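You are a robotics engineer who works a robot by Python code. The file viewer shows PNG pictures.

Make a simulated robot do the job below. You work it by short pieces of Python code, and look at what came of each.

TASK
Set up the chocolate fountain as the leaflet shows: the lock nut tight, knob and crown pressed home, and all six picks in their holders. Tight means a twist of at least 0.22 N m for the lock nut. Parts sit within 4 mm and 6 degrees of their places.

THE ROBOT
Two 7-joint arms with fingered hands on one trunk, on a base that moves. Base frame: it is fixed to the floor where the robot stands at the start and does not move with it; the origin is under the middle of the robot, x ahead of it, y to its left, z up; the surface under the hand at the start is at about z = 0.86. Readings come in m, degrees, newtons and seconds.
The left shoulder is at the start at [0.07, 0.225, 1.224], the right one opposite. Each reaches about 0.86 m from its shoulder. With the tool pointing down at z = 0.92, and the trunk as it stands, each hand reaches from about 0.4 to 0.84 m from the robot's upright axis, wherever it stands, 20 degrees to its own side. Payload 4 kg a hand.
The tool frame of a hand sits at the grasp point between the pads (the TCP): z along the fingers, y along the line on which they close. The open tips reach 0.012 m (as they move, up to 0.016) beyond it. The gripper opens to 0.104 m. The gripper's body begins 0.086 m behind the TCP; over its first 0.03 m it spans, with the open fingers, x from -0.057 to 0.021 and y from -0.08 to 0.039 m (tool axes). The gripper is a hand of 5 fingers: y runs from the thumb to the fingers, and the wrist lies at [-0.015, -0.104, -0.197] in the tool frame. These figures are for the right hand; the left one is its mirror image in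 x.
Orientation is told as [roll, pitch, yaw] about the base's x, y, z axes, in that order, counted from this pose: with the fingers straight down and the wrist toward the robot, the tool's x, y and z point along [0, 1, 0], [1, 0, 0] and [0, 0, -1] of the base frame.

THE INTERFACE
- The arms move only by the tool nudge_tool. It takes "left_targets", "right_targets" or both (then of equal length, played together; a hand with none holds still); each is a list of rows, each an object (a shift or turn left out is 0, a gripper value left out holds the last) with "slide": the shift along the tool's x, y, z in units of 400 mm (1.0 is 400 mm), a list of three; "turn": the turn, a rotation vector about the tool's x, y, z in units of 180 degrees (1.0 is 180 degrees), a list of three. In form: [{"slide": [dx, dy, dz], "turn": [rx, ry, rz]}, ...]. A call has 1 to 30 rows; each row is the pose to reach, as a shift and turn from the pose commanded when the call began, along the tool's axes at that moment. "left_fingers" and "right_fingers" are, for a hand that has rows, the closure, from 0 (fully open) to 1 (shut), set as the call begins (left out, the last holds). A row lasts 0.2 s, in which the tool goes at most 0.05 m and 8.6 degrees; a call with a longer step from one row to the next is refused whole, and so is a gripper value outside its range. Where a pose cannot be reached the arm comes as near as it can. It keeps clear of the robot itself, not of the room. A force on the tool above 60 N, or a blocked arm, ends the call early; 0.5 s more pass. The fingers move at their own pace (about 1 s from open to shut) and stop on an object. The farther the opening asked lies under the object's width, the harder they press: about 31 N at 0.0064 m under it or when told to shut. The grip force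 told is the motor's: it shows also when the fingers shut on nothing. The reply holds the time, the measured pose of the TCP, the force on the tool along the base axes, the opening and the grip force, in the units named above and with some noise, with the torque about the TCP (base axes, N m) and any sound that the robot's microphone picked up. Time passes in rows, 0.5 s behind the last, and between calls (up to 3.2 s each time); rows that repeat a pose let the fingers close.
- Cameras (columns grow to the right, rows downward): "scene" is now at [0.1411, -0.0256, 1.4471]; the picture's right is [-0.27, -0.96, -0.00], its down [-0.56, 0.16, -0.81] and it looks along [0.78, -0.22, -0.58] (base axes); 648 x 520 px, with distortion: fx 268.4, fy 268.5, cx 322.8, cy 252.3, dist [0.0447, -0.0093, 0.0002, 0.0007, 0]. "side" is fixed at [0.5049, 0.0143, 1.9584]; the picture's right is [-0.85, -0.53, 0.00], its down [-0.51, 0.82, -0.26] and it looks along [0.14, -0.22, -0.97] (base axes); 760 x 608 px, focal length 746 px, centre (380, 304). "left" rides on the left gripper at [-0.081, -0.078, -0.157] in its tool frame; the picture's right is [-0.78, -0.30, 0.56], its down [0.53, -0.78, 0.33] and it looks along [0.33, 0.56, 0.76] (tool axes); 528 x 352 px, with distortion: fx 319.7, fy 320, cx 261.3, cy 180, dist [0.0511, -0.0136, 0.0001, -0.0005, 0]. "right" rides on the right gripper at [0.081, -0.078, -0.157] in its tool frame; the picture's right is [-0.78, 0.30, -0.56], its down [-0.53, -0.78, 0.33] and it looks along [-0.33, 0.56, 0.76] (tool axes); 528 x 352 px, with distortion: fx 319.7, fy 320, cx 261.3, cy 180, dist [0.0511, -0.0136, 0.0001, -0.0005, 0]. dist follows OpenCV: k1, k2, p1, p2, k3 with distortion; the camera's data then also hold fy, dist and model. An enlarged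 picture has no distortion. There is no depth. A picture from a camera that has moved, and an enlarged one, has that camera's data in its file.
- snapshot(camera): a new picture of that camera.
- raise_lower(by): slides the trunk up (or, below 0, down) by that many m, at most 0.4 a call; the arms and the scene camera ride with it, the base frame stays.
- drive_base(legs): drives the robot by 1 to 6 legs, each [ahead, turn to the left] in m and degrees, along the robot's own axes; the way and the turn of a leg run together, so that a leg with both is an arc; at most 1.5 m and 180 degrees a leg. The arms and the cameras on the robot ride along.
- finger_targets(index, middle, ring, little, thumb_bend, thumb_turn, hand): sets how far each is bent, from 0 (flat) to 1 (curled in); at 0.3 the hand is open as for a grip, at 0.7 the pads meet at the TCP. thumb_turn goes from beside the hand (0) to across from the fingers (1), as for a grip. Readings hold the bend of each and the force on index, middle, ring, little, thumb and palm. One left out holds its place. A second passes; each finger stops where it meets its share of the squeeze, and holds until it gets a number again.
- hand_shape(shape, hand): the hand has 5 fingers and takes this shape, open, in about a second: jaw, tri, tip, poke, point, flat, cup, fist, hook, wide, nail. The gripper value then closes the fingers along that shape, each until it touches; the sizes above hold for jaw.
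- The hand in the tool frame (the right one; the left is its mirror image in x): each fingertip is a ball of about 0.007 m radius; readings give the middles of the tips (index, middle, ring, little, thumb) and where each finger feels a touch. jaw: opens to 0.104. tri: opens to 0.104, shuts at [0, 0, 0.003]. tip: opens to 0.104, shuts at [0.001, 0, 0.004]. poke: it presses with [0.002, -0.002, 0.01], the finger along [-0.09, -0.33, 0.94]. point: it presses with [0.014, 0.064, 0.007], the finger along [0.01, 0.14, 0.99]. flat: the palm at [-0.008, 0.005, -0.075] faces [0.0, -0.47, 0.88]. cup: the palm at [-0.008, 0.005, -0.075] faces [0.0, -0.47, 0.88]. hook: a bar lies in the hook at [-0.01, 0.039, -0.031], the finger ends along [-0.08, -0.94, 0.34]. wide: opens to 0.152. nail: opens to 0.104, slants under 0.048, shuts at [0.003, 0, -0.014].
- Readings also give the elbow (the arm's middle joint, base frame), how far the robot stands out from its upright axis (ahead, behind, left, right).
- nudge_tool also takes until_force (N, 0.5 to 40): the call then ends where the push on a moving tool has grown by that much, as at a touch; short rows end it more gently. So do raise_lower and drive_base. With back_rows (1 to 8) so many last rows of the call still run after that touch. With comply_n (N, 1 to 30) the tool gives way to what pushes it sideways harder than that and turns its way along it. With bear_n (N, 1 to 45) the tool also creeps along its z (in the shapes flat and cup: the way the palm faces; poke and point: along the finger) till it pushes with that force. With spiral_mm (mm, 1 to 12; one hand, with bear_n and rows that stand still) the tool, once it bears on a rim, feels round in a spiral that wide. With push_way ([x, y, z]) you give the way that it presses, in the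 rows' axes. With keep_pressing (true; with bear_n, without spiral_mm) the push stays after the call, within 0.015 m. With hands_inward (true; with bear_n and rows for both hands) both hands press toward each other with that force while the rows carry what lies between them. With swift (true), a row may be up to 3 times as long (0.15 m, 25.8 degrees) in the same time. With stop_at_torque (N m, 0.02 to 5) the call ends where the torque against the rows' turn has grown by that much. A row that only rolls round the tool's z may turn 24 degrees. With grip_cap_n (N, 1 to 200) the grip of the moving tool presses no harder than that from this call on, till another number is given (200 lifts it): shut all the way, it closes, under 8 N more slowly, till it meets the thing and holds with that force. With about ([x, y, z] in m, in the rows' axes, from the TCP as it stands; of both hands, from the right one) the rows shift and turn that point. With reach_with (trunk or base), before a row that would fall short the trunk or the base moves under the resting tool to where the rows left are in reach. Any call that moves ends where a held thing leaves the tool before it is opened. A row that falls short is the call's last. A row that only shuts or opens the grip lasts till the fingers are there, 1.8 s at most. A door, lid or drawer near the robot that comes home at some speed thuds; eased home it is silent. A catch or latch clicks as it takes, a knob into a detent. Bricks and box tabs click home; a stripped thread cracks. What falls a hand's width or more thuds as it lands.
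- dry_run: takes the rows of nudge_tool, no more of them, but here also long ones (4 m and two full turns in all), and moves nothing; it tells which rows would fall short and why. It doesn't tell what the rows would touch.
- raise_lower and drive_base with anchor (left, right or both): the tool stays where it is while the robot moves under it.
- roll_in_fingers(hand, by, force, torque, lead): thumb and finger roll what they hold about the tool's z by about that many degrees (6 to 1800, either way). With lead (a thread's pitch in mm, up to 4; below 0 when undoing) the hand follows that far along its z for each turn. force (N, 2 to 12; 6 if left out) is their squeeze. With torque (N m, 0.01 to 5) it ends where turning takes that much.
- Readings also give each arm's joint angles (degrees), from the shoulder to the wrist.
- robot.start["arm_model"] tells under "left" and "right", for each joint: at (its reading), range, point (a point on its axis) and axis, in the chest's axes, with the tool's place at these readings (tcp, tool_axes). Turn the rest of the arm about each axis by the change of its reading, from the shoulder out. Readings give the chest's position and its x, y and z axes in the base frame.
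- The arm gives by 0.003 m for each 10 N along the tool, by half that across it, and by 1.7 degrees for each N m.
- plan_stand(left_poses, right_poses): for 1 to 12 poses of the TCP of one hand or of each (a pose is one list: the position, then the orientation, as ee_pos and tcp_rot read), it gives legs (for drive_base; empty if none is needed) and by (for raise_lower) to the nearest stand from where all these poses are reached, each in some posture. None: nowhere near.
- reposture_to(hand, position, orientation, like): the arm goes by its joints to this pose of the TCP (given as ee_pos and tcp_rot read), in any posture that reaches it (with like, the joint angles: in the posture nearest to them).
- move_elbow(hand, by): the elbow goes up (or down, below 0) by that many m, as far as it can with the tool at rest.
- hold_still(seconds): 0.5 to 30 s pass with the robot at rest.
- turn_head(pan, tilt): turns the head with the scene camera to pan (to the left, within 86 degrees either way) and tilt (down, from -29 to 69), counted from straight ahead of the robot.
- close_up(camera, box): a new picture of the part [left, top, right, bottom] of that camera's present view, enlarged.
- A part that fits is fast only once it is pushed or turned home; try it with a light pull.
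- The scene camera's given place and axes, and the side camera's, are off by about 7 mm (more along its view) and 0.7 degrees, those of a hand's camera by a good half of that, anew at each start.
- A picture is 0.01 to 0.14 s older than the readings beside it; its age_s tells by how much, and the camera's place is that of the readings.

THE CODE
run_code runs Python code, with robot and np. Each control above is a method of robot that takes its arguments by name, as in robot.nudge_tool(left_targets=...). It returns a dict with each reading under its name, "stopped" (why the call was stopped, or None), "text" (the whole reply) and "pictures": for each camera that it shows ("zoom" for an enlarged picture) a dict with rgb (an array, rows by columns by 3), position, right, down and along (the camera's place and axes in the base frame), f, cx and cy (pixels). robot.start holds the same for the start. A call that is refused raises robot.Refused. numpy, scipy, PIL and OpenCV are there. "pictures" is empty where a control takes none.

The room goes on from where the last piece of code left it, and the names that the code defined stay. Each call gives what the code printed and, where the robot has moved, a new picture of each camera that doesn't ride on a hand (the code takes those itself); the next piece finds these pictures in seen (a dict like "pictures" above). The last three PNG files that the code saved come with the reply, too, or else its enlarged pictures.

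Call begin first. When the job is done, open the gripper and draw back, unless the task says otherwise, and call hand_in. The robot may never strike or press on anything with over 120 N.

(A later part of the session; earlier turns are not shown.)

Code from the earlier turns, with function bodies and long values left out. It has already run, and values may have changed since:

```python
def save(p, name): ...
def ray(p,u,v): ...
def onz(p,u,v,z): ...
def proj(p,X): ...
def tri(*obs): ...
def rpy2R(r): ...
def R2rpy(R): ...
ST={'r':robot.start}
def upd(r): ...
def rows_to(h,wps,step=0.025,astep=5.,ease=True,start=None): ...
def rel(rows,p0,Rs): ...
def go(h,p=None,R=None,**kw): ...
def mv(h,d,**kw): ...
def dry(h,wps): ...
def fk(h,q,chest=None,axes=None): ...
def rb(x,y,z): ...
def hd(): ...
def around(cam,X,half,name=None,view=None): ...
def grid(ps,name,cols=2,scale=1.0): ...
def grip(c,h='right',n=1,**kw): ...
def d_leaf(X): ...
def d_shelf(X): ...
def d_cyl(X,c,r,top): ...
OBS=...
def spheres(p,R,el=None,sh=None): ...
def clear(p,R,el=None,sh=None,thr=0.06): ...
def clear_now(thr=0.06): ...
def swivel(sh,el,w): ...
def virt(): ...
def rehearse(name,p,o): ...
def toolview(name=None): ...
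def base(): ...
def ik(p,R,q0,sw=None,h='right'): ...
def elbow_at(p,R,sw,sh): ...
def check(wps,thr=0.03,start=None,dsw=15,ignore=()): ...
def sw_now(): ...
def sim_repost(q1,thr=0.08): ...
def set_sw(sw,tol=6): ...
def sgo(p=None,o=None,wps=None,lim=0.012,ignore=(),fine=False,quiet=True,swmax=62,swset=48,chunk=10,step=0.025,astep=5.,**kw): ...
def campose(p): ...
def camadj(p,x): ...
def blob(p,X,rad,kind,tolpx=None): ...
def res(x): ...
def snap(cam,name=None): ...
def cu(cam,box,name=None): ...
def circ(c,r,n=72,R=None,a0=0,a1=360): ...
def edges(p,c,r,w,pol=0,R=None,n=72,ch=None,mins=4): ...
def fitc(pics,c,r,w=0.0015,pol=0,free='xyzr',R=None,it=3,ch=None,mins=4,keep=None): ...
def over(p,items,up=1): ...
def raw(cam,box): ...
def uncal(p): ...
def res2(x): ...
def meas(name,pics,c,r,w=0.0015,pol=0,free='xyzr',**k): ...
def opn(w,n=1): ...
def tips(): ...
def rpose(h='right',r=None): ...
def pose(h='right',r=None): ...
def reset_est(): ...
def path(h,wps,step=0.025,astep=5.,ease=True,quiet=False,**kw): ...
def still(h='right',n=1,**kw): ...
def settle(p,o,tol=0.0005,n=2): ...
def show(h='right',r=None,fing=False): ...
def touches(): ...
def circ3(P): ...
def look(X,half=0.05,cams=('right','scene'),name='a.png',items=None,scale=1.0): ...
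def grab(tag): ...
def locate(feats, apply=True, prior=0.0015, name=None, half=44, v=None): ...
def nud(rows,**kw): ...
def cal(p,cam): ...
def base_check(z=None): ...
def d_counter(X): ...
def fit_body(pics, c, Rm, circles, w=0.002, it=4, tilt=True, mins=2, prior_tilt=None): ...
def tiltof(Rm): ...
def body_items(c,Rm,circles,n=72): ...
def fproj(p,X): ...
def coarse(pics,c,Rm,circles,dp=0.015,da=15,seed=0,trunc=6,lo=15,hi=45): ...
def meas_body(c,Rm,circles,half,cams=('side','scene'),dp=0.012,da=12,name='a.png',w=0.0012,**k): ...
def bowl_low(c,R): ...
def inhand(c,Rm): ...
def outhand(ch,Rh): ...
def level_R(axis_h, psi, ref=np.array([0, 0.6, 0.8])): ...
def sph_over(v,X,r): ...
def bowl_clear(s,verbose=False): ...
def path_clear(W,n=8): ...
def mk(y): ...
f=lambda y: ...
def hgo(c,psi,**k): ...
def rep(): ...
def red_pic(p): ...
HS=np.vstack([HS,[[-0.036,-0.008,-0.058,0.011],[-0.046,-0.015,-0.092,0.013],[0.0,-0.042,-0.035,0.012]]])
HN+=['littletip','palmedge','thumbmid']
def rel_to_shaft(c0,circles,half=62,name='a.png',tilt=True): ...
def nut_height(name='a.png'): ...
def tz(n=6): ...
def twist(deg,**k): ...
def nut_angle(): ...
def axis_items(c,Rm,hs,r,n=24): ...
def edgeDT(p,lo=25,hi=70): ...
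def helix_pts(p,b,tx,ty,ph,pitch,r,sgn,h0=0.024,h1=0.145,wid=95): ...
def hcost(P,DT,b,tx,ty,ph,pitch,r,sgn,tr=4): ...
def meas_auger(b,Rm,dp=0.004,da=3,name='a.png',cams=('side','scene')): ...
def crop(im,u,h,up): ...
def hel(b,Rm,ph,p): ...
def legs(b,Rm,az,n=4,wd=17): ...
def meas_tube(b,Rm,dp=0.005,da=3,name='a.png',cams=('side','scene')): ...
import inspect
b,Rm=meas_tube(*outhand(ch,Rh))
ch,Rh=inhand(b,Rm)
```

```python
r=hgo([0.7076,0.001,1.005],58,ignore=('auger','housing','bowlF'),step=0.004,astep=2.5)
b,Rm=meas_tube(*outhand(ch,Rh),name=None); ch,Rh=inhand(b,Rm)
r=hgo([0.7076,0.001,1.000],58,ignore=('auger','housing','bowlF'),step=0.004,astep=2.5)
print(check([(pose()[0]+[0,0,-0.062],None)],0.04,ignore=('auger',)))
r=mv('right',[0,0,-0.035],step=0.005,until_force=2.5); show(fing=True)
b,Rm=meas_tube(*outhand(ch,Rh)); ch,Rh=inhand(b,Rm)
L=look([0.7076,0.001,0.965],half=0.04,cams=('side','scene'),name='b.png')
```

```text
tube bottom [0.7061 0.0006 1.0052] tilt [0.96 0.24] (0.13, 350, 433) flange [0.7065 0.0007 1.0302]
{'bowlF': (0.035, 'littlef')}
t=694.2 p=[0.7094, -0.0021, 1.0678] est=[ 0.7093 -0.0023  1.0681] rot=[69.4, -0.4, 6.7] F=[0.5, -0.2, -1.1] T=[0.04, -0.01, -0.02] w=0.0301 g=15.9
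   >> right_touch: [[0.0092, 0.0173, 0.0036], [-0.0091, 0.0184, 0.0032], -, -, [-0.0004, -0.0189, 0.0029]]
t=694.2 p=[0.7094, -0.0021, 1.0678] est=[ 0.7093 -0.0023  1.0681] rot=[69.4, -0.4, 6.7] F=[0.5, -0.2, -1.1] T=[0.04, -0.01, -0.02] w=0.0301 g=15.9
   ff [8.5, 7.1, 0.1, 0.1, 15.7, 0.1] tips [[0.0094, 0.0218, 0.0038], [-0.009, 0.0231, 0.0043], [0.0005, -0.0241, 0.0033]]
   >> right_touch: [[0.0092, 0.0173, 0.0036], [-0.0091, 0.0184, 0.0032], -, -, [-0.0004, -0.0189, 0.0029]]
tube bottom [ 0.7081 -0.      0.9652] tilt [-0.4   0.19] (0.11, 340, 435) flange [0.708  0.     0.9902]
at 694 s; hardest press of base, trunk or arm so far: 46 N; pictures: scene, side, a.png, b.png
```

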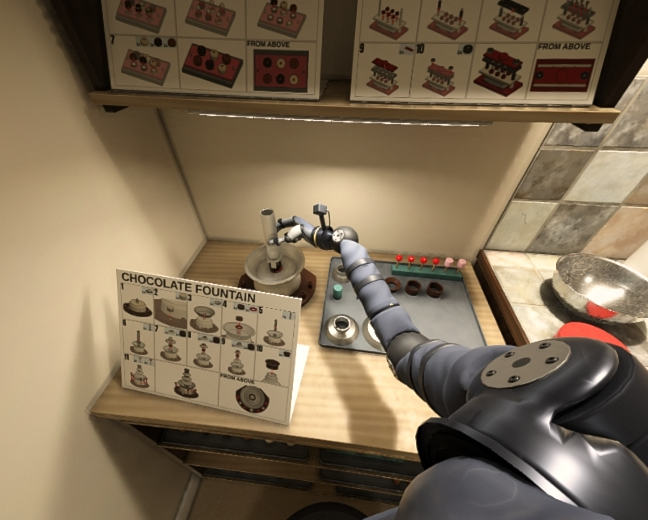

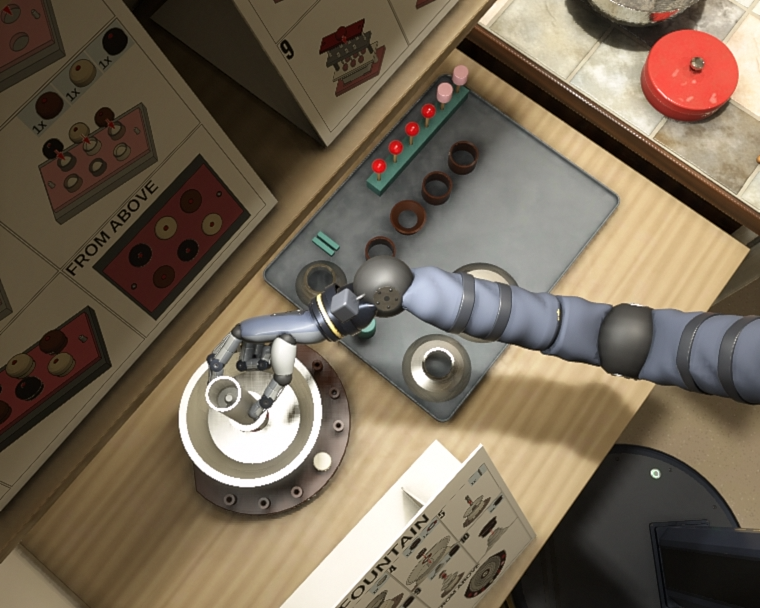

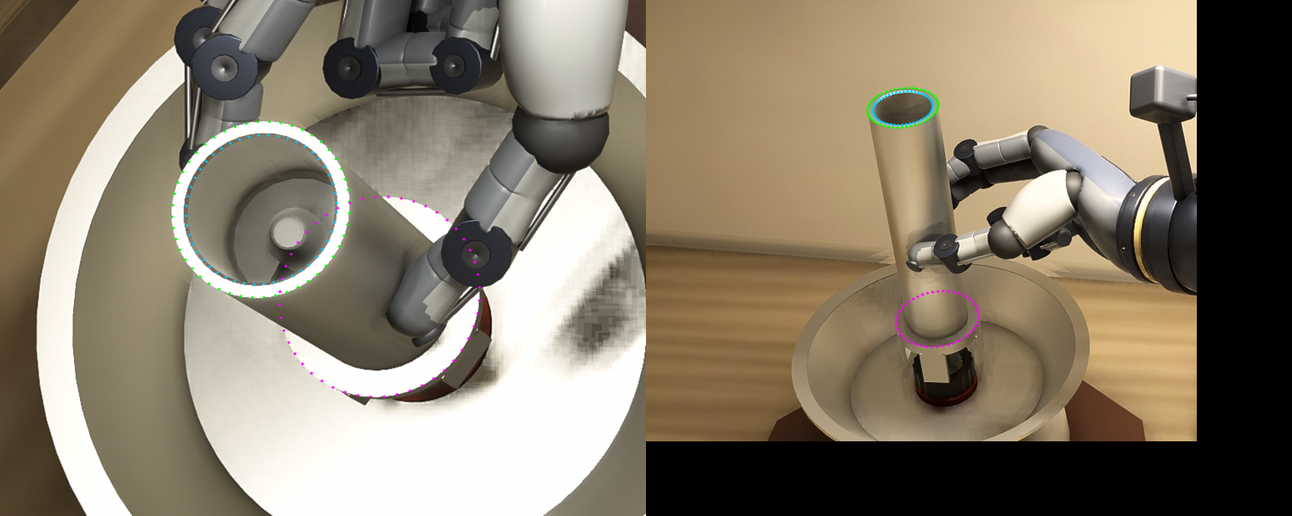

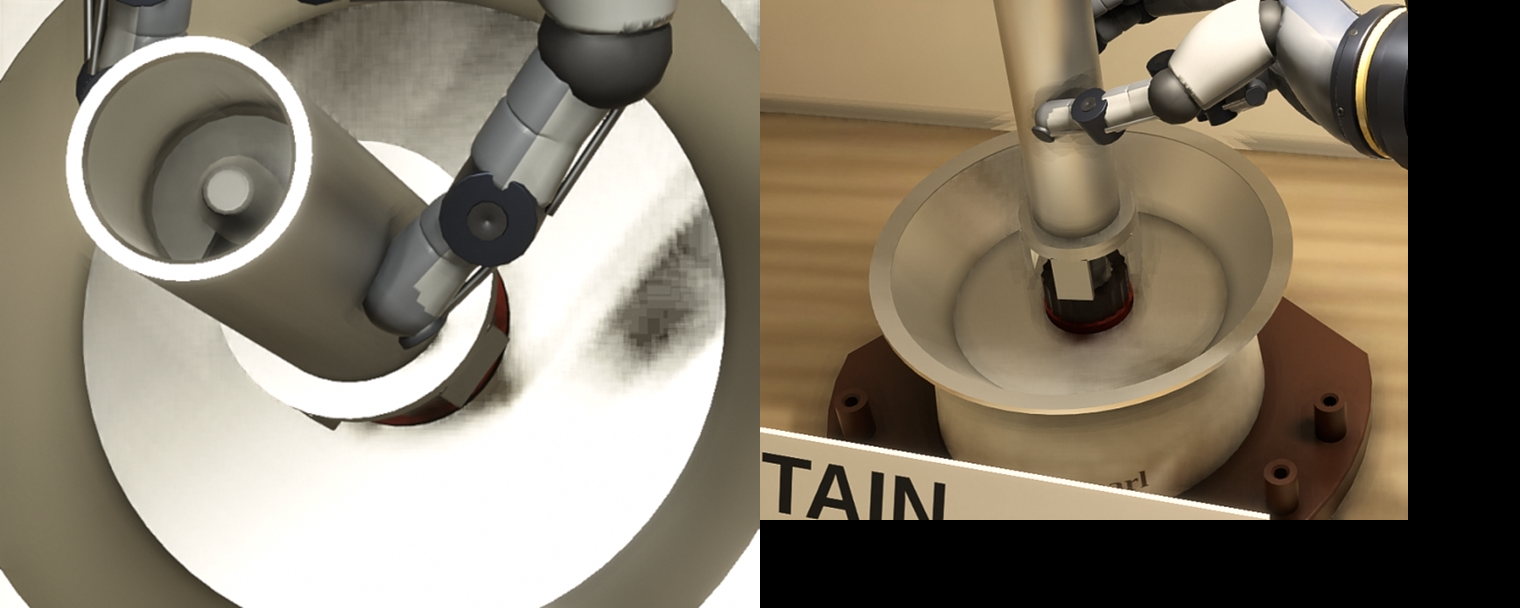

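```python
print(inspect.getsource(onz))
P=L['scene']
for u in [(1057-760,299),(1094-760,300)]:
    X=onz(P,u,b[2]); d=X-b; print(X,np.hypot(*d[:2]),np.degrees(np.arctan2(d[1],d[0])))
P=L['side']
for u in [(509,339),(463,400),(335,430)]:
    X=onz(P,u,b[2]); d=X-b; print(X,np.hypot(*d[:2]),np.degrees(np.arctan2(d[1],d[0])))
```

```text
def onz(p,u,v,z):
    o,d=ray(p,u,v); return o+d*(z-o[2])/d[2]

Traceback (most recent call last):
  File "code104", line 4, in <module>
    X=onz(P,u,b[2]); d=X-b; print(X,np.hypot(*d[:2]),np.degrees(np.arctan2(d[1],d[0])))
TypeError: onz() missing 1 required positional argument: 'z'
at 694 s; hardest press of base, trunk or arm so far: 46 N; pictures: none, as the robot has not moved
```

```python
P=L['scene']
for u in [(1057-760,299),(1094-760,300)]:
    X=onz(P,*u,b[2]); d=X-b; print(X,np.hypot(*d[:2]),np.degrees(np.arctan2(d[1],d[0])))
P=L['side']
for u in [(509,339),(463,400),(335,430)]:
    X=onz(P,*u,b[2]); d=X-b; print(X,np.hypot(*d[:2]),np.degrees(np.arctan2(d[1],d[0])))
```

```text
[0.6829 0.0091 0.9652] 0.026828663147159586 159.98543517569203
[ 0.6823 -0.0072  0.9652] 0.026831077454039745 -164.4559308287987
[ 0.683  -0.0064  0.9652] 0.02587980045053557 -165.83095034647675
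[0.684  0.0077 0.9652] 0.025324963238819335 162.14879013777897
[0.7014 0.0251 0.9652] 0.02599447149992436 104.96687973349547
at 694 s; hardest press of base, trunk or arm so far: 46 N; pictures: none, as the robot has not moved
```

```python
r=hgo([0.7075,0.0008,0.962],59.5,ignore=('auger','housing','bowlF'),step=0.004,astep=2.5)
b,Rm=meas_tube(*outhand(ch,Rh),name=None); ch,Rh=inhand(b,Rm)
d=np.array([0.7075,0.0008])-b[:2]; print(d)
r=mv('right',[d[0],d[1],-0.003],step=0.002,quiet=True)
r=mv('right',[0,0,-0.024],step=0.002,until_force=2.5); show(fing=True)
b,Rm=meas_tube(*outhand(ch,Rh)); ch,Rh=inhand(b,Rm)
L=look([0.7076,0.001,0.955],half=0.04,cams=('side','scene'),name='b.png')
```

```text
tube bottom [0.7066 0.0016 0.9617] tilt [ 0.15 -0.12] (0.11, 344, 435) flange [0.7067 0.0015 0.9867]
[ 0.0009 -0.0008]
t=698.6 p=[0.7115, -0.0017, 1.0482] est=[ 0.7102 -0.0024  1.0482] rot=[69.8, 0.0, 7.9] F=[0.3, 0.0, 0.1] T=[-0.06, 0.02, 0.02] w=0.0295 g=16.4
   >> stopped in row 12 (right hand): the force on the tool changed by as much as was asked; the commanded pose now lies on the row's line, as far along as the tool got | right_touch: [[0.0078, 0.0188, 0.004], [-0.0084, 0.0182, 0.0041], -, -, [0.0003, -0.0188, 0.0033]]
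t=698.6 p=[0.7115, -0.0017, 1.0482] est=[ 0.7102 -0.0024  1.0482] rot=[69.8, 0.0, 7.9] F=[0.3, 0.0, 0.1] T=[-0.06, 0.02, 0.02] w=0.0295 g=16.4
   ff [8.2, 7.4, 0.0, 0.1, 15.2, 0.0] tips [[0.0087, 0.0219, 0.0044], [-0.009, 0.0231, 0.0043], [0.0, -0.0239, 0.0033]]
   >> stopped in row 12 (right hand): the force on the tool changed by as much as was asked; the commanded pose now lies on the row's line, as far along as the tool got | right_touch: [[0.0078, 0.0188, 0.004], [-0.0084, 0.0182, 0.0041], -, -, [0.0003, -0.0188, 0.0033]]
tube bottom [ 0.709  -0.0008  0.9445] tilt [0.18 1.17] (0.1, 349, 438) flange [ 0.709  -0.0003  0.9695]
at 699 s; hardest press of base, trunk or arm so far: 46 N; pictures: scene, side, a.png, b.png
```

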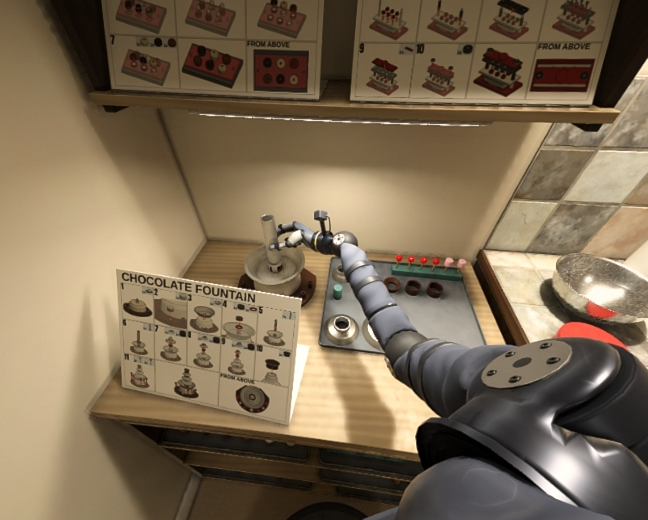

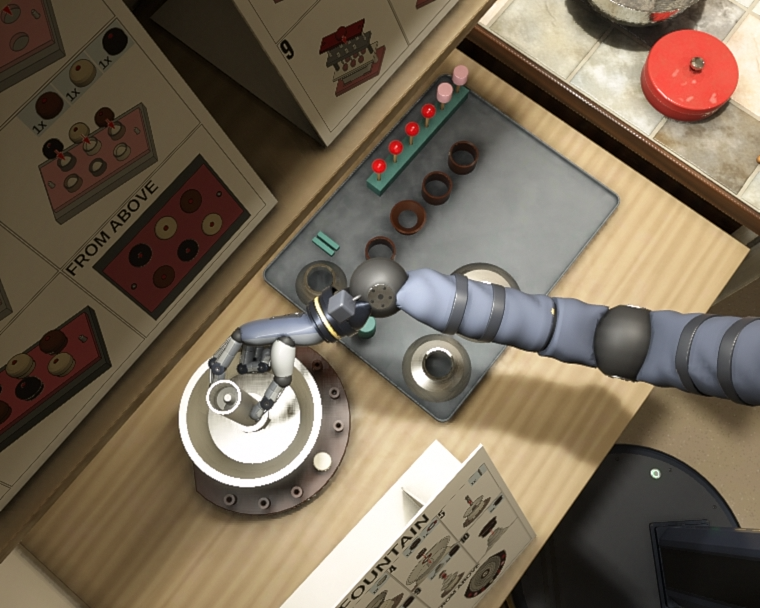

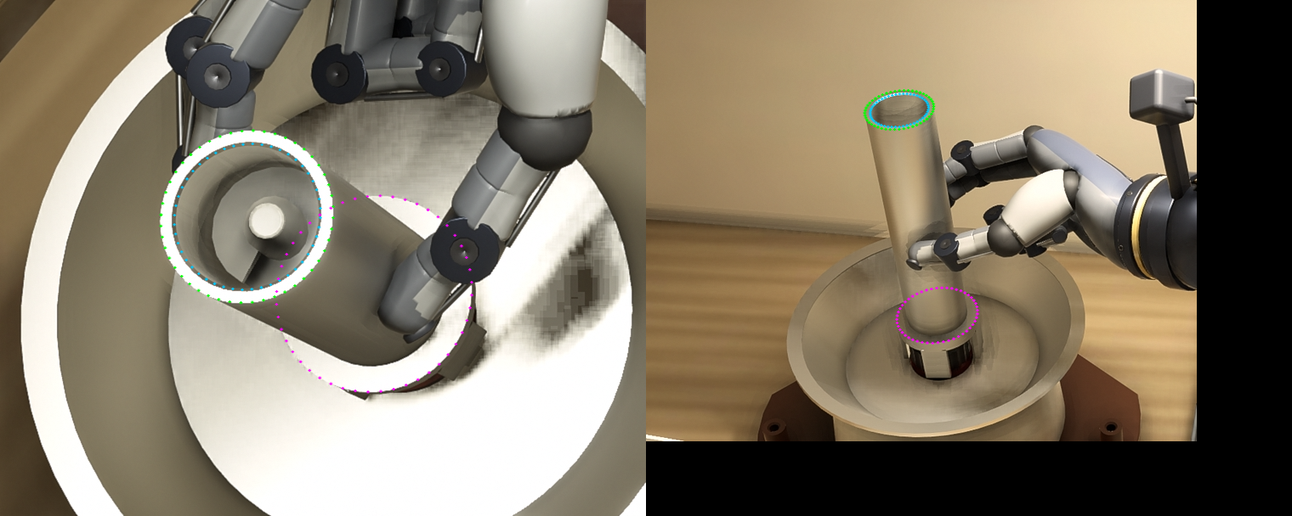

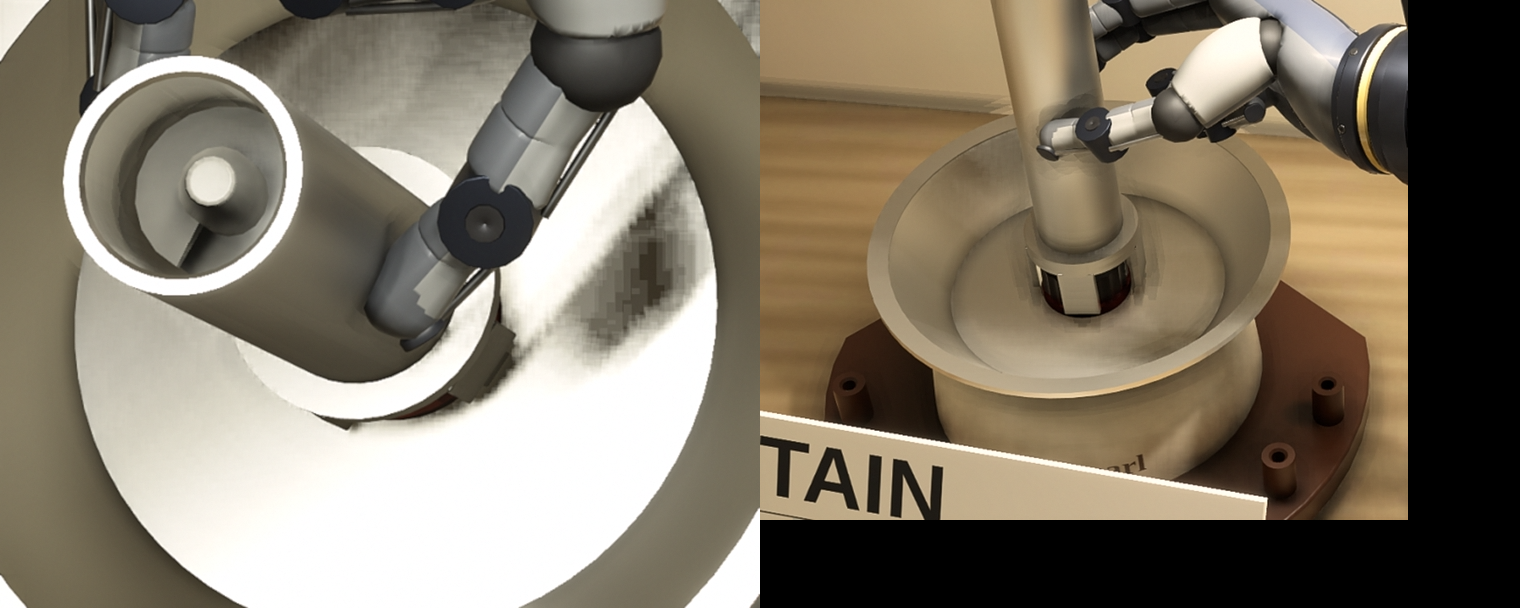

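```python
r=mv('right',[0,0,0.003],step=0.002,quiet=True)
b,Rm=meas_tube(*outhand(ch,Rh),name=None); ch,Rh=inhand(b,Rm)
r=hgo([0.7074,0.001,0.947],59.5,ignore=('auger','housing','bowlF'),step=0.002,astep=1)
b,Rm=meas_tube(*outhand(ch,Rh)); ch,Rh=inhand(b,Rm); show(fing=True)
```

```text
tube bottom [ 0.7092 -0.0003  0.9468] tilt [0.01 0.88] (0.12, 358, 449) flange [0.7093 0.0001 0.9718]
tube bottom [ 0.7069 -0.0001  0.9471] tilt [0.07 0.25] (0.11, 355, 443) flange [0.7069 0.     0.9721]
t=700.0 p=[0.709, -0.0029, 1.0513] est=[ 0.7085 -0.0026  1.0512] rot=[70.5, 0.0, 8.0] F=[0.2, 0.2, -0.9] T=[-0.01, -0.02, 0.01] w=0.0295 g=16.2
   ff [8.0, 7.3, 0.1, 0.1, 15.4, 0.1] tips [[0.0087, 0.0219, 0.0044], [-0.009, 0.0231, 0.0043], [0.0, -0.0239, 0.0033]]
   >> right_touch: [[0.0083, 0.0175, 0.0035], [-0.0091, 0.0181, 0.004], -, -, [0.0005, -0.0186, 0.004]]
at 700 s; hardest press of base, trunk or arm so far: 46 N; pictures: scene, side, a.png
```

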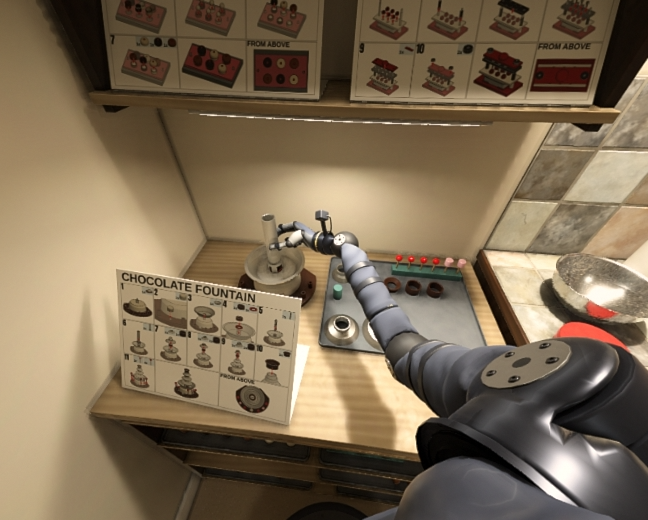

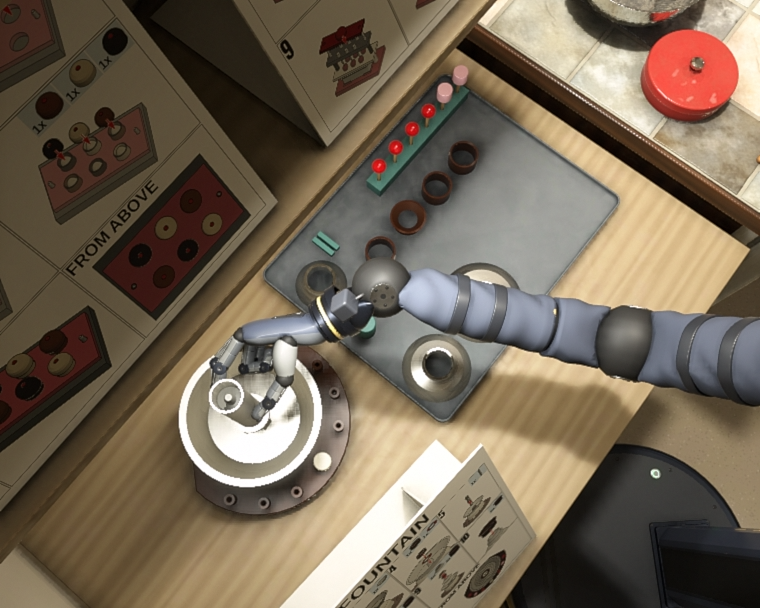

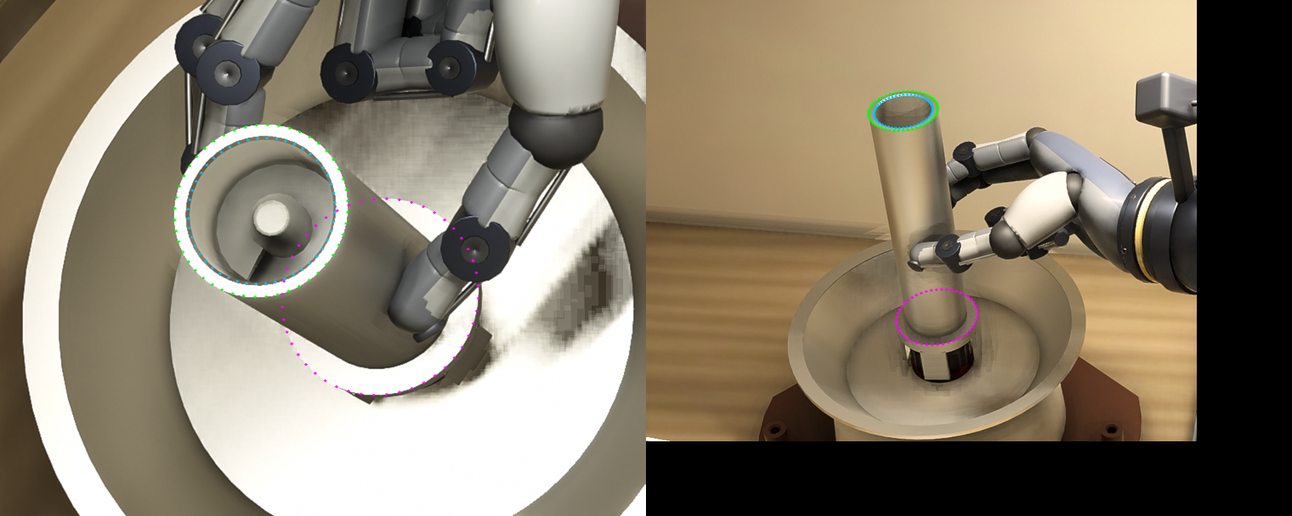

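```python
r=mv('right',[0.0003,0.001,-0.001],step=0.002,quiet=True)
r=mv('right',[0,0,-0.010],step=0.0015,until_force=2.5); show(fing=True)
b,Rm=meas_tube(*outhand(ch,Rh)); ch,Rh=inhand(b,Rm)
```

```text
t=702.7 p=[0.7092, -0.0015, 1.0428] est=[ 0.7089 -0.0016  1.0428] rot=[70.6, -0.1, 8.0] F=[1.2, -0.1, 1.0] T=[0.03, -0.04, 0.0] w=0.0295 g=16.1
   >> stopped in row 9 (right hand): the force on the tool changed by as much as was asked; the commanded pose now lies on the row's line, as far along as the tool got | right_touch: [[0.008, 0.0175, 0.0039], [-0.0096, 0.0183, 0.0043], -, -, [0.0007, -0.0193, 0.0029]]
t=702.7 p=[0.7092, -0.0015, 1.0428] est=[ 0.7089 -0.0016  1.0428] rot=[70.6, -0.1, 8.0] F=[1.2, -0.1, 1.0] T=[0.03, -0.04, 0.0] w=0.0295 g=16.1
   ff [8.3, 7.5, 0.0, 0.1, 15.1, 0.0] tips [[0.0087, 0.0219, 0.0044], [-0.009, 0.0231, 0.0043], [0.0, -0.0239, 0.0033]]
   >> stopped in row 9 (right hand): the force on the tool changed by as much as was asked; the commanded pose now lies on the row's line, as far along as the tool got | right_touch: [[0.008, 0.0175, 0.0039], [-0.0096, 0.0183, 0.0043], -, -, [0.0007, -0.0193, 0.0029]]
tube bottom [0.707  0.0009 0.9396] tilt [ 0.1  -0.03] (0.11, 348, 443) flange [0.7071 0.0009 0.9646]
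at 703 s; hardest press of base, trunk or arm so far: 46 N; pictures: scene, side, a.png
```

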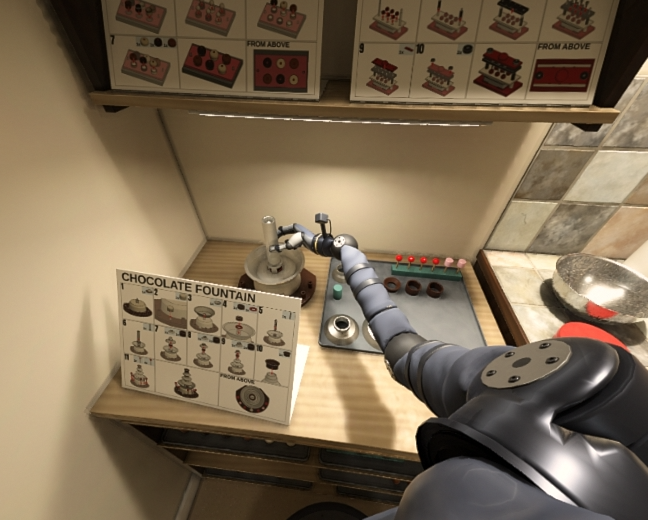

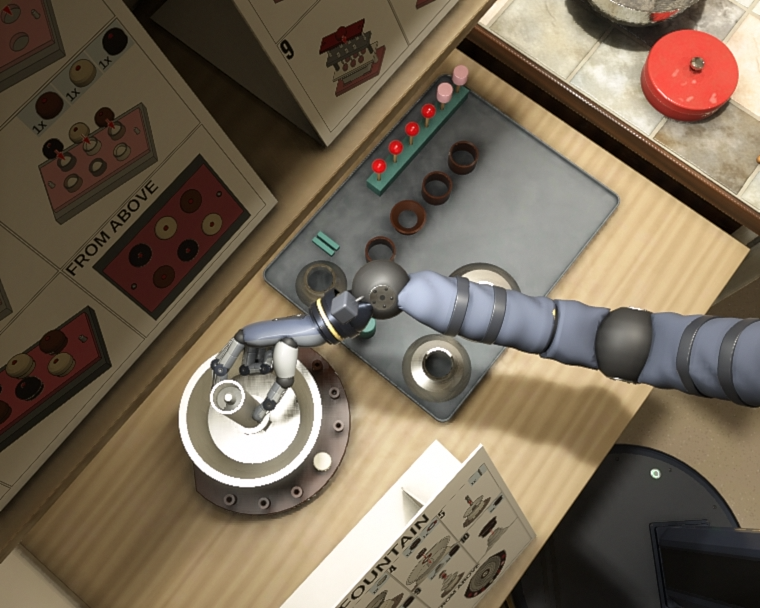

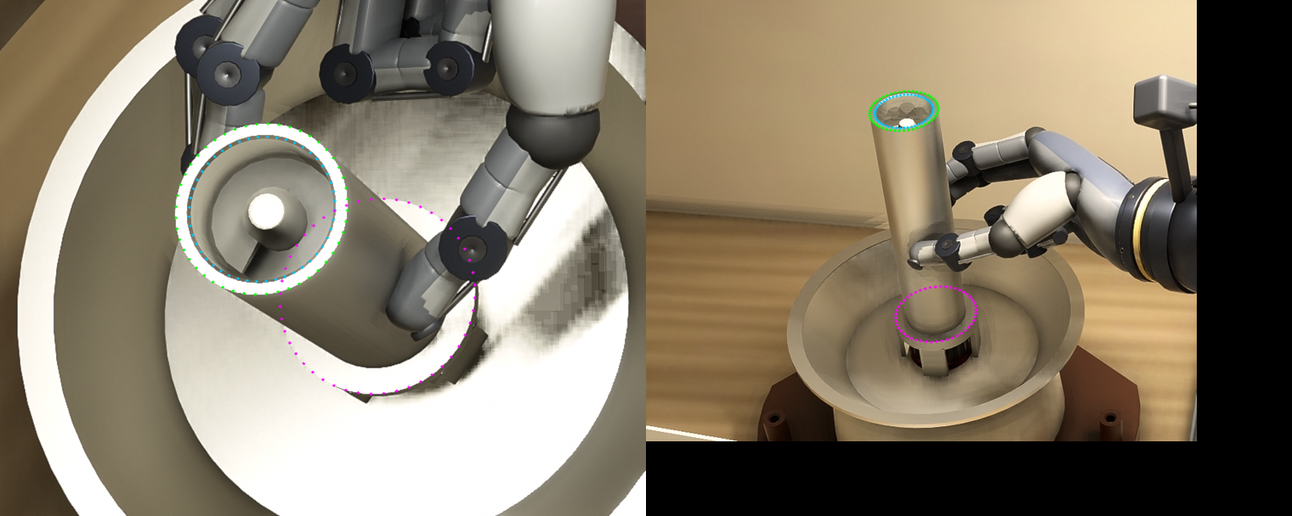

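```python
opn(0.047); show(fing=True); opn(0.064); show(fing=True)
p,R=pose(); d=R[:,2].copy(); d[2]=0; d/=np.linalg.norm(d); print(d)
r=mv('right',-d*0.06+[0,0,0.01],step=0.01)
OBS.pop('auger'); OBS['tower']=(np.array([0.7072,0.001]),0.02,1.13)
bT,RT=meas_tube(np.array([0.707,0.0009,0.9396]),np.eye(3)); print(clear_now())
```

```text
t=704.2 p=[0.7092, -0.0013, 1.0425] est=[ 0.7089 -0.0016  1.0428] rot=[70.5, 0.0, 8.0] F=[0.4, -0.3, 0.8] T=[-0.01, 0.02, -0.01] w=0.0463 g=0.0
   ff [0.1, 0.0, 0.1, 0.0, 0.0, 0.0] tips [[0.0086, 0.0304, 0.0042], [-0.0089, 0.0306, 0.0045], [-0.0002, -0.0323, 0.0033]]
   >> right_mean force: [0.09, -0.22, 0.36]
t=705.0 p=[0.7092, -0.0013, 1.0426] est=[ 0.7089 -0.0016  1.0428] rot=[70.5, 0.0, 8.0] F=[0.4, 0.1, 0.7] T=[-0.04, 0.02, 0.02] w=0.0617 g=0.0
   ff [0.0, 0.1, 0.1, 0.0, 0.0, 0.0] tips [[0.0082, 0.0392, 0.0047], [-0.0102, 0.0375, 0.0039], [-0.0004, -0.039, 0.0033]]
   >> right_mean force: [-0.24, -0.16, -0.12]
[-0.1386  0.9903  0.    ]
t=707.1 p=[0.7154, -0.061, 1.0534] est=[ 0.7168 -0.061   1.0529] rot=[70.5, 0.0, 8.0] F=[-0.1, 0.1, 0.7] T=[0.01, 0.0, 0.02] w=0.0617 g=0.0
tube bottom [0.7069 0.001  0.9395] tilt [ 0.12 -0.04] (0.12, 351, 445) flange [0.707  0.0009 0.9645]
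{'bowlF': (0.051, 'littlef')}
at 707 s; hardest press of base, trunk or arm so far: 46 N; pictures: scene, side, a.png
```

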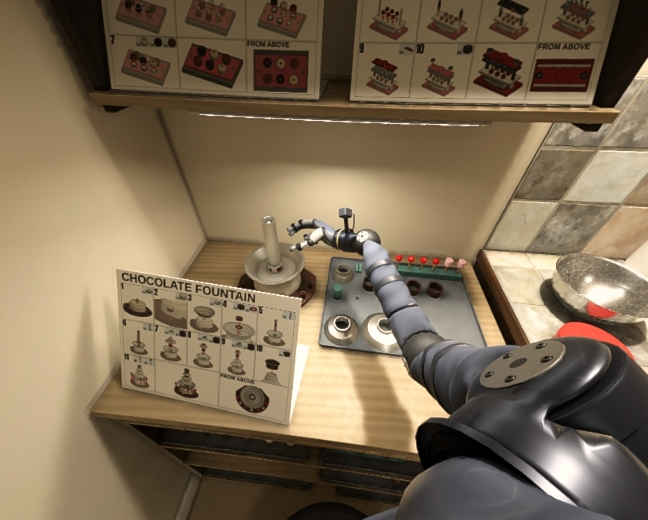

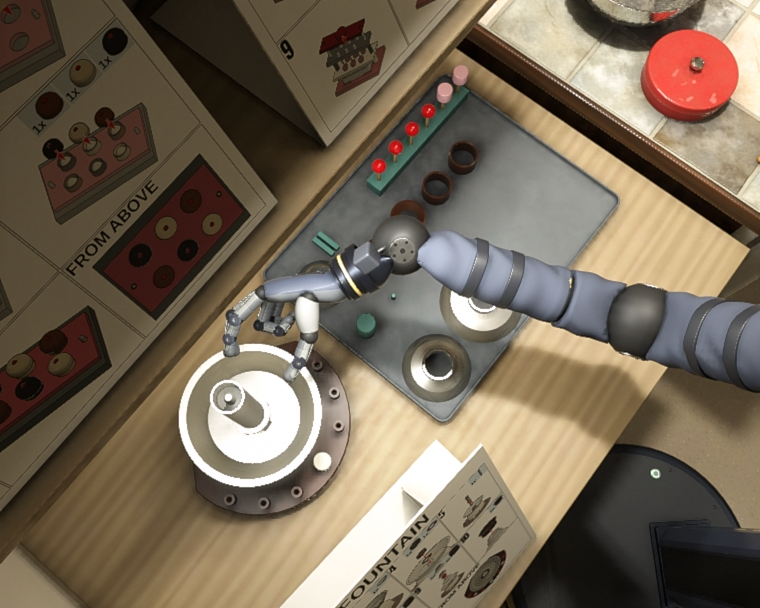

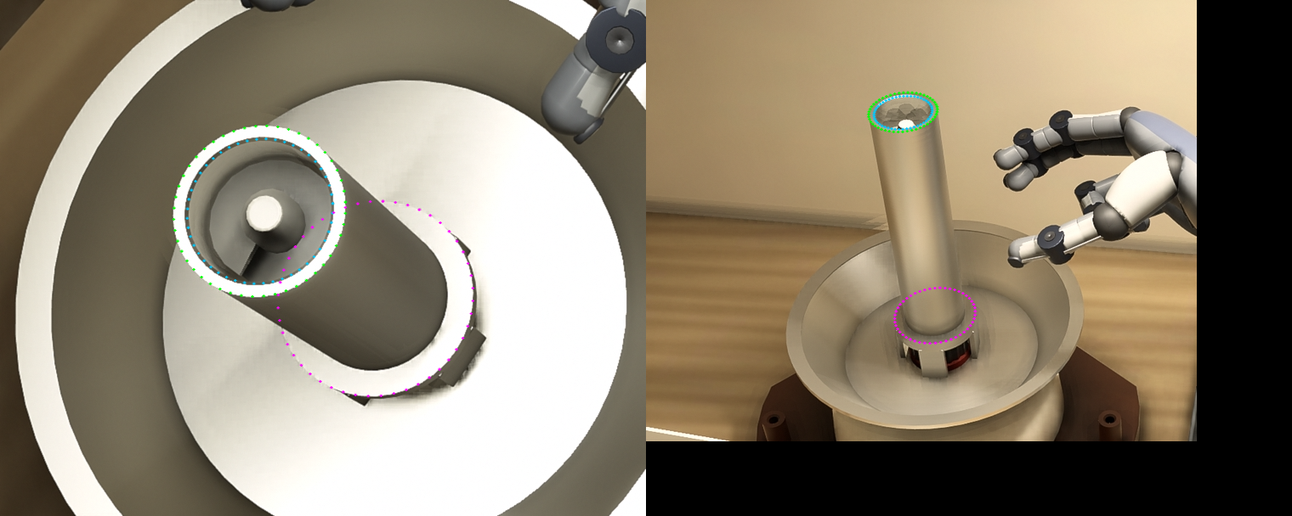

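```python
r=sgo([0.66,-0.22,1.06],[55,0,-20],quiet=False)
print(sw_now())
a=around('scene',np.array([0.532,-0.2038,0.88]),44); 
v=snap('right')
grid([a['rgb'],v['rgb']],'a.png')
```

```text
t=710.8 p=[0.6597, -0.2186, 1.0584] est=[ 0.6599 -0.2197  1.0597] rot=[54.9, 0.0, -20.0] F=[0.0, 0.7, 0.3] T=[-0.03, -0.01, 0.01] w=0.0617 g=0.1
22.655947540217745
at 711 s; hardest press of base, trunk or arm so far: 46 N; pictures: scene, side, a.png
```

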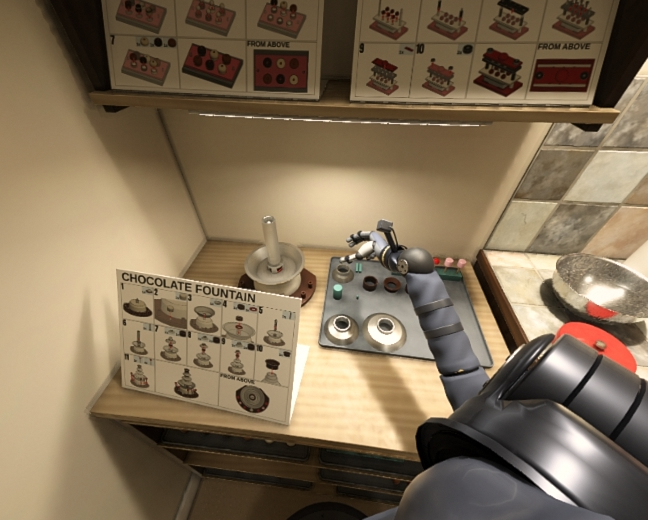

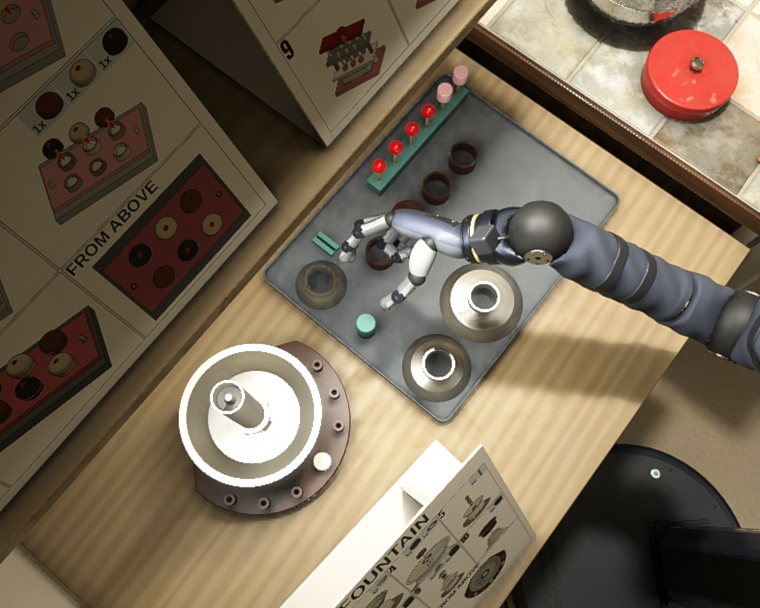

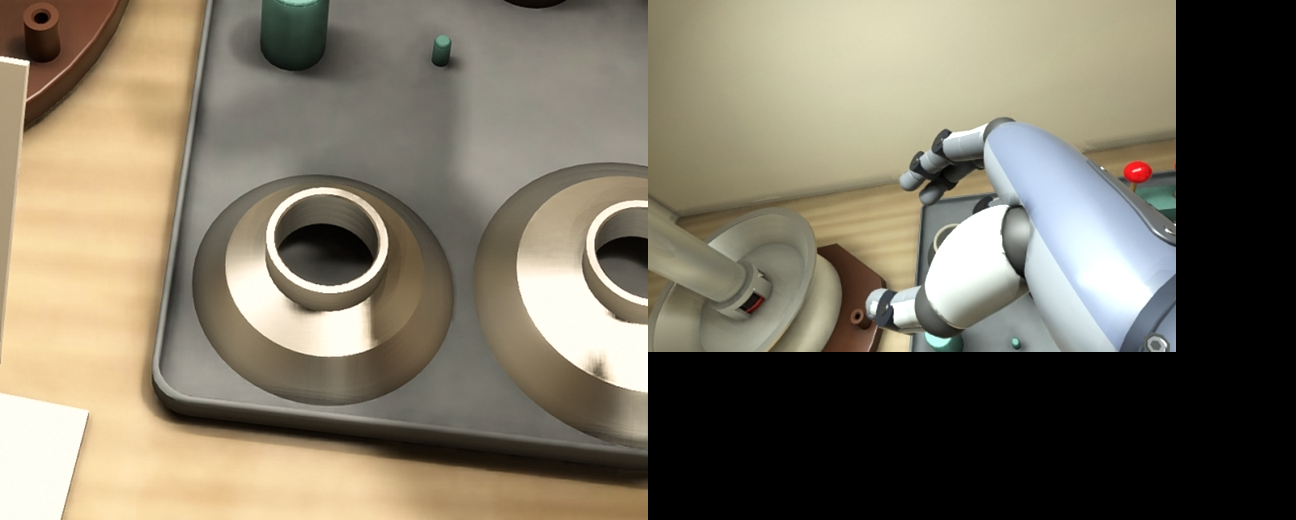

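```python
r=upd(robot.hand_shape(shape='tip',hand='right'))
for w in (0.07,0.06,0.044,0.036):
    opn(w); print(w,ST['r']['right_width'],ST['r']['right_fingertips'])
opn(0.058)
print(list(zip(HN,HS.round(3).tolist())))
p,R=pose()
L=look(p-R[:,2]*0.04,half=0.08,cams=('side','scene'),name='a.png')
```

```text
0.07 0.0643 [[0.0001, 0.0374, 0.0046], [-0.0087, -0.0041, -0.0474], [-0.0246, -0.0069, -0.0564], [-0.0363, -0.0087, -0.0619], [-0.0001, -0.0398, 0.0029]]
0.06 0.0598 [[-0.0005, 0.0356, 0.0039], [-0.008, -0.0041, -0.0468], [-0.0246, -0.0069, -0.0564], [-0.0371, -0.009, -0.0621], [0.0, -0.0366, 0.0032]]
0.044 0.0421 [[0.0003, 0.0287, 0.0039], [-0.0085, -0.0038, -0.0473], [-0.0258, -0.0068, -0.0545], [-0.0354, -0.0087, -0.0611], [-0.0003, -0.0285, 0.0034]]
0.036 0.0338 [[0.0003, 0.0224, 0.0032], [-0.0089, -0.0044, -0.0477], [-0.025, -0.0066, -0.0558], [-0.0354, -0.0087, -0.0611], [0.0011, -0.0226, 0.0027]]
[('wrist', [-0.015, -0.104, -0.197, 0.046]), ('ring', [-0.015, -0.068, -0.149, 0.036]), ('palm1', [0.0, -0.03, -0.105, 0.025]), ('palm2', [-0.034, -0.03, -0.105, 0.025]), ('kn1', [0.004, 0.015, -0.08, 0.02]), ('kn2', [-0.02, 0.015, -0.08, 0.02]), ('kn3', [-0.042, 0.012, -0.08, 0.018]), ('thumbbase', [0.0, -0.043, -0.07, 0.022]), ('camera', [0.087, -0.087, -0.171, 0.022]), ('bracket', [0.045, -0.08, -0.16, 0.015]), ('ringf', [-0.025, 0.02, -0.04, 0.012]), ('littlef', [-0.042, 0.015, -0.045, 0.012]), ('littletip', [-0.036, -0.008, -0.058, 0.011]), ('palmedge', [-0.046, -0.015, -0.092, 0.013]), ('thumbmid', [0.0, -0.042, -0.035, 0.012])]
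at 717 s; hardest press of base, trunk or arm so far: 46 N; pictures: scene, side, a.png
```

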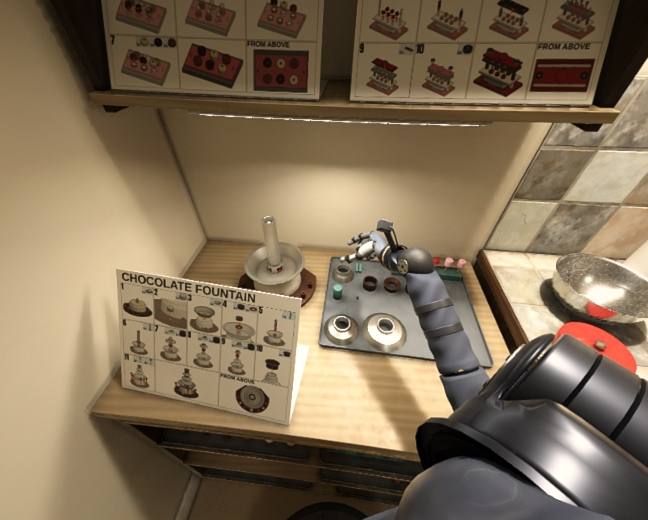

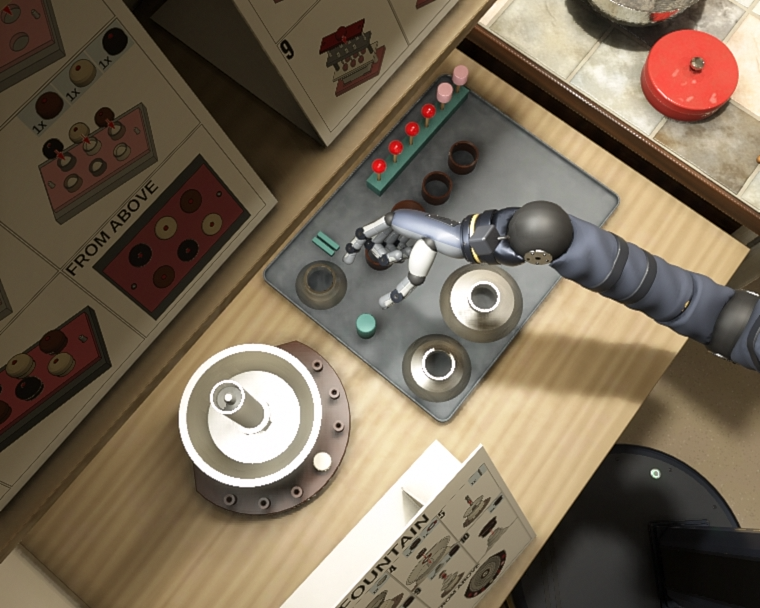

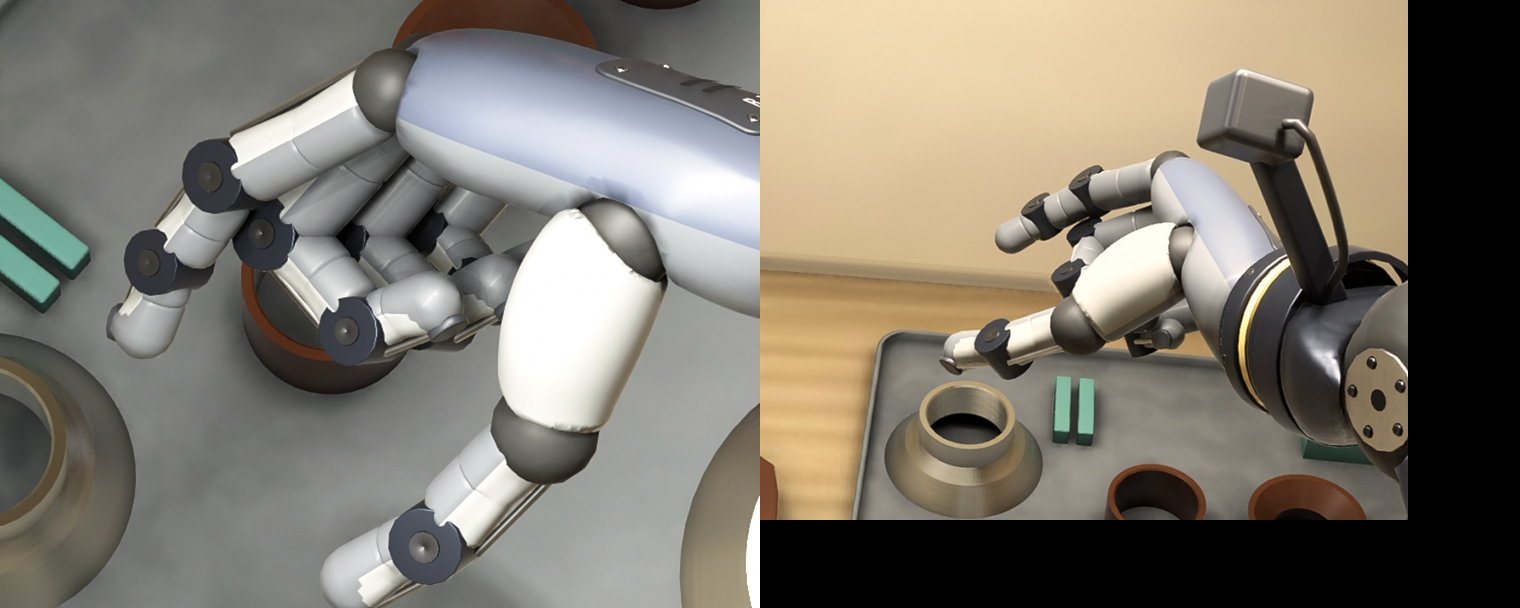

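```python
p,R=pose()
for n,(a,b_) in dict(midPIP=((263,233),(1083-760,234)),midDIP=((347,330),(1068-760,273)),idxPIP=((210,176),(1086-760,177)),idxDIP=((151,261),(1037-760,203)),thIP=((423,548),(993-760,333)),thMCP=((543,440),(1076-760,328)),idxMCP=((385,88),(1168-760,165))).items():
    try:
        X=tri([(L['side'],*a),(L['scene'],*b_)])
    except Exception as e:
        print(e); break
    X=X[0] if isinstance(X,tuple) else X
    print(n,(R.T@(X-p)).round(4))
```

```text
not enough values to unpack (expected 3, got 2)
at 717 s; hardest press of base, trunk or arm so far: 46 N; pictures: none, as the robot has not moved
```

```python
p,R=pose()
for n,(a,b_) in dict(midPIP=((263,233),(1083-760,234)),midDIP=((347,330),(1068-760,273)),idxPIP=((210,176),(1086-760,177)),idxDIP=((151,261),(1037-760,203)),thIP=((423,548),(993-760,333)),thMCP=((543,440),(1076-760,328)),idxMCP=((385,88),(1168-760,165)),idxtip=((148,330),(1010-760,237)),thtip=((350,575),(962-760,350))).items():
    X,e=tri((L['side'],*a),(L['scene'],*b_))
    print(n,(R.T@(X-p)).round(4),e.round(4))
print(ST['r']['right_fingertips'])
```

```text
midPIP [-0.0074  0.0316 -0.0265] [0.0003 0.0003]
midDIP [-0.0053  0.0027 -0.0284] [0.0001 0.0001]
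idxPIP [ 0.0108  0.0433 -0.034 ] [0.0005 0.0005]
idxDIP [ 0.0075  0.0411 -0.0093] [0.0004 0.0004]
thIP [ 0.0085 -0.0456 -0.0163] [0.0007 0.0007]
thMCP [ 0.001  -0.0456 -0.0491] [0.0002 0.0002]
idxMCP [ 0.0134  0.0277 -0.0771] [0. 0.]
idxtip [0.0005 0.033  0.0051] [0. 0.]
thtip [-0.001  -0.0369  0.0059] [0.0002 0.0002]
[[0.0006, 0.0357, 0.0036], [-0.009, -0.0041, -0.0469], [-0.0247, -0.0067, -0.0541], [-0.0357, -0.0082, -0.061], [-0.0003, -0.0371, 0.0024]]
at 717 s; hardest press of base, trunk or arm so far: 46 N; pictures: none, as the robot has not moved
```

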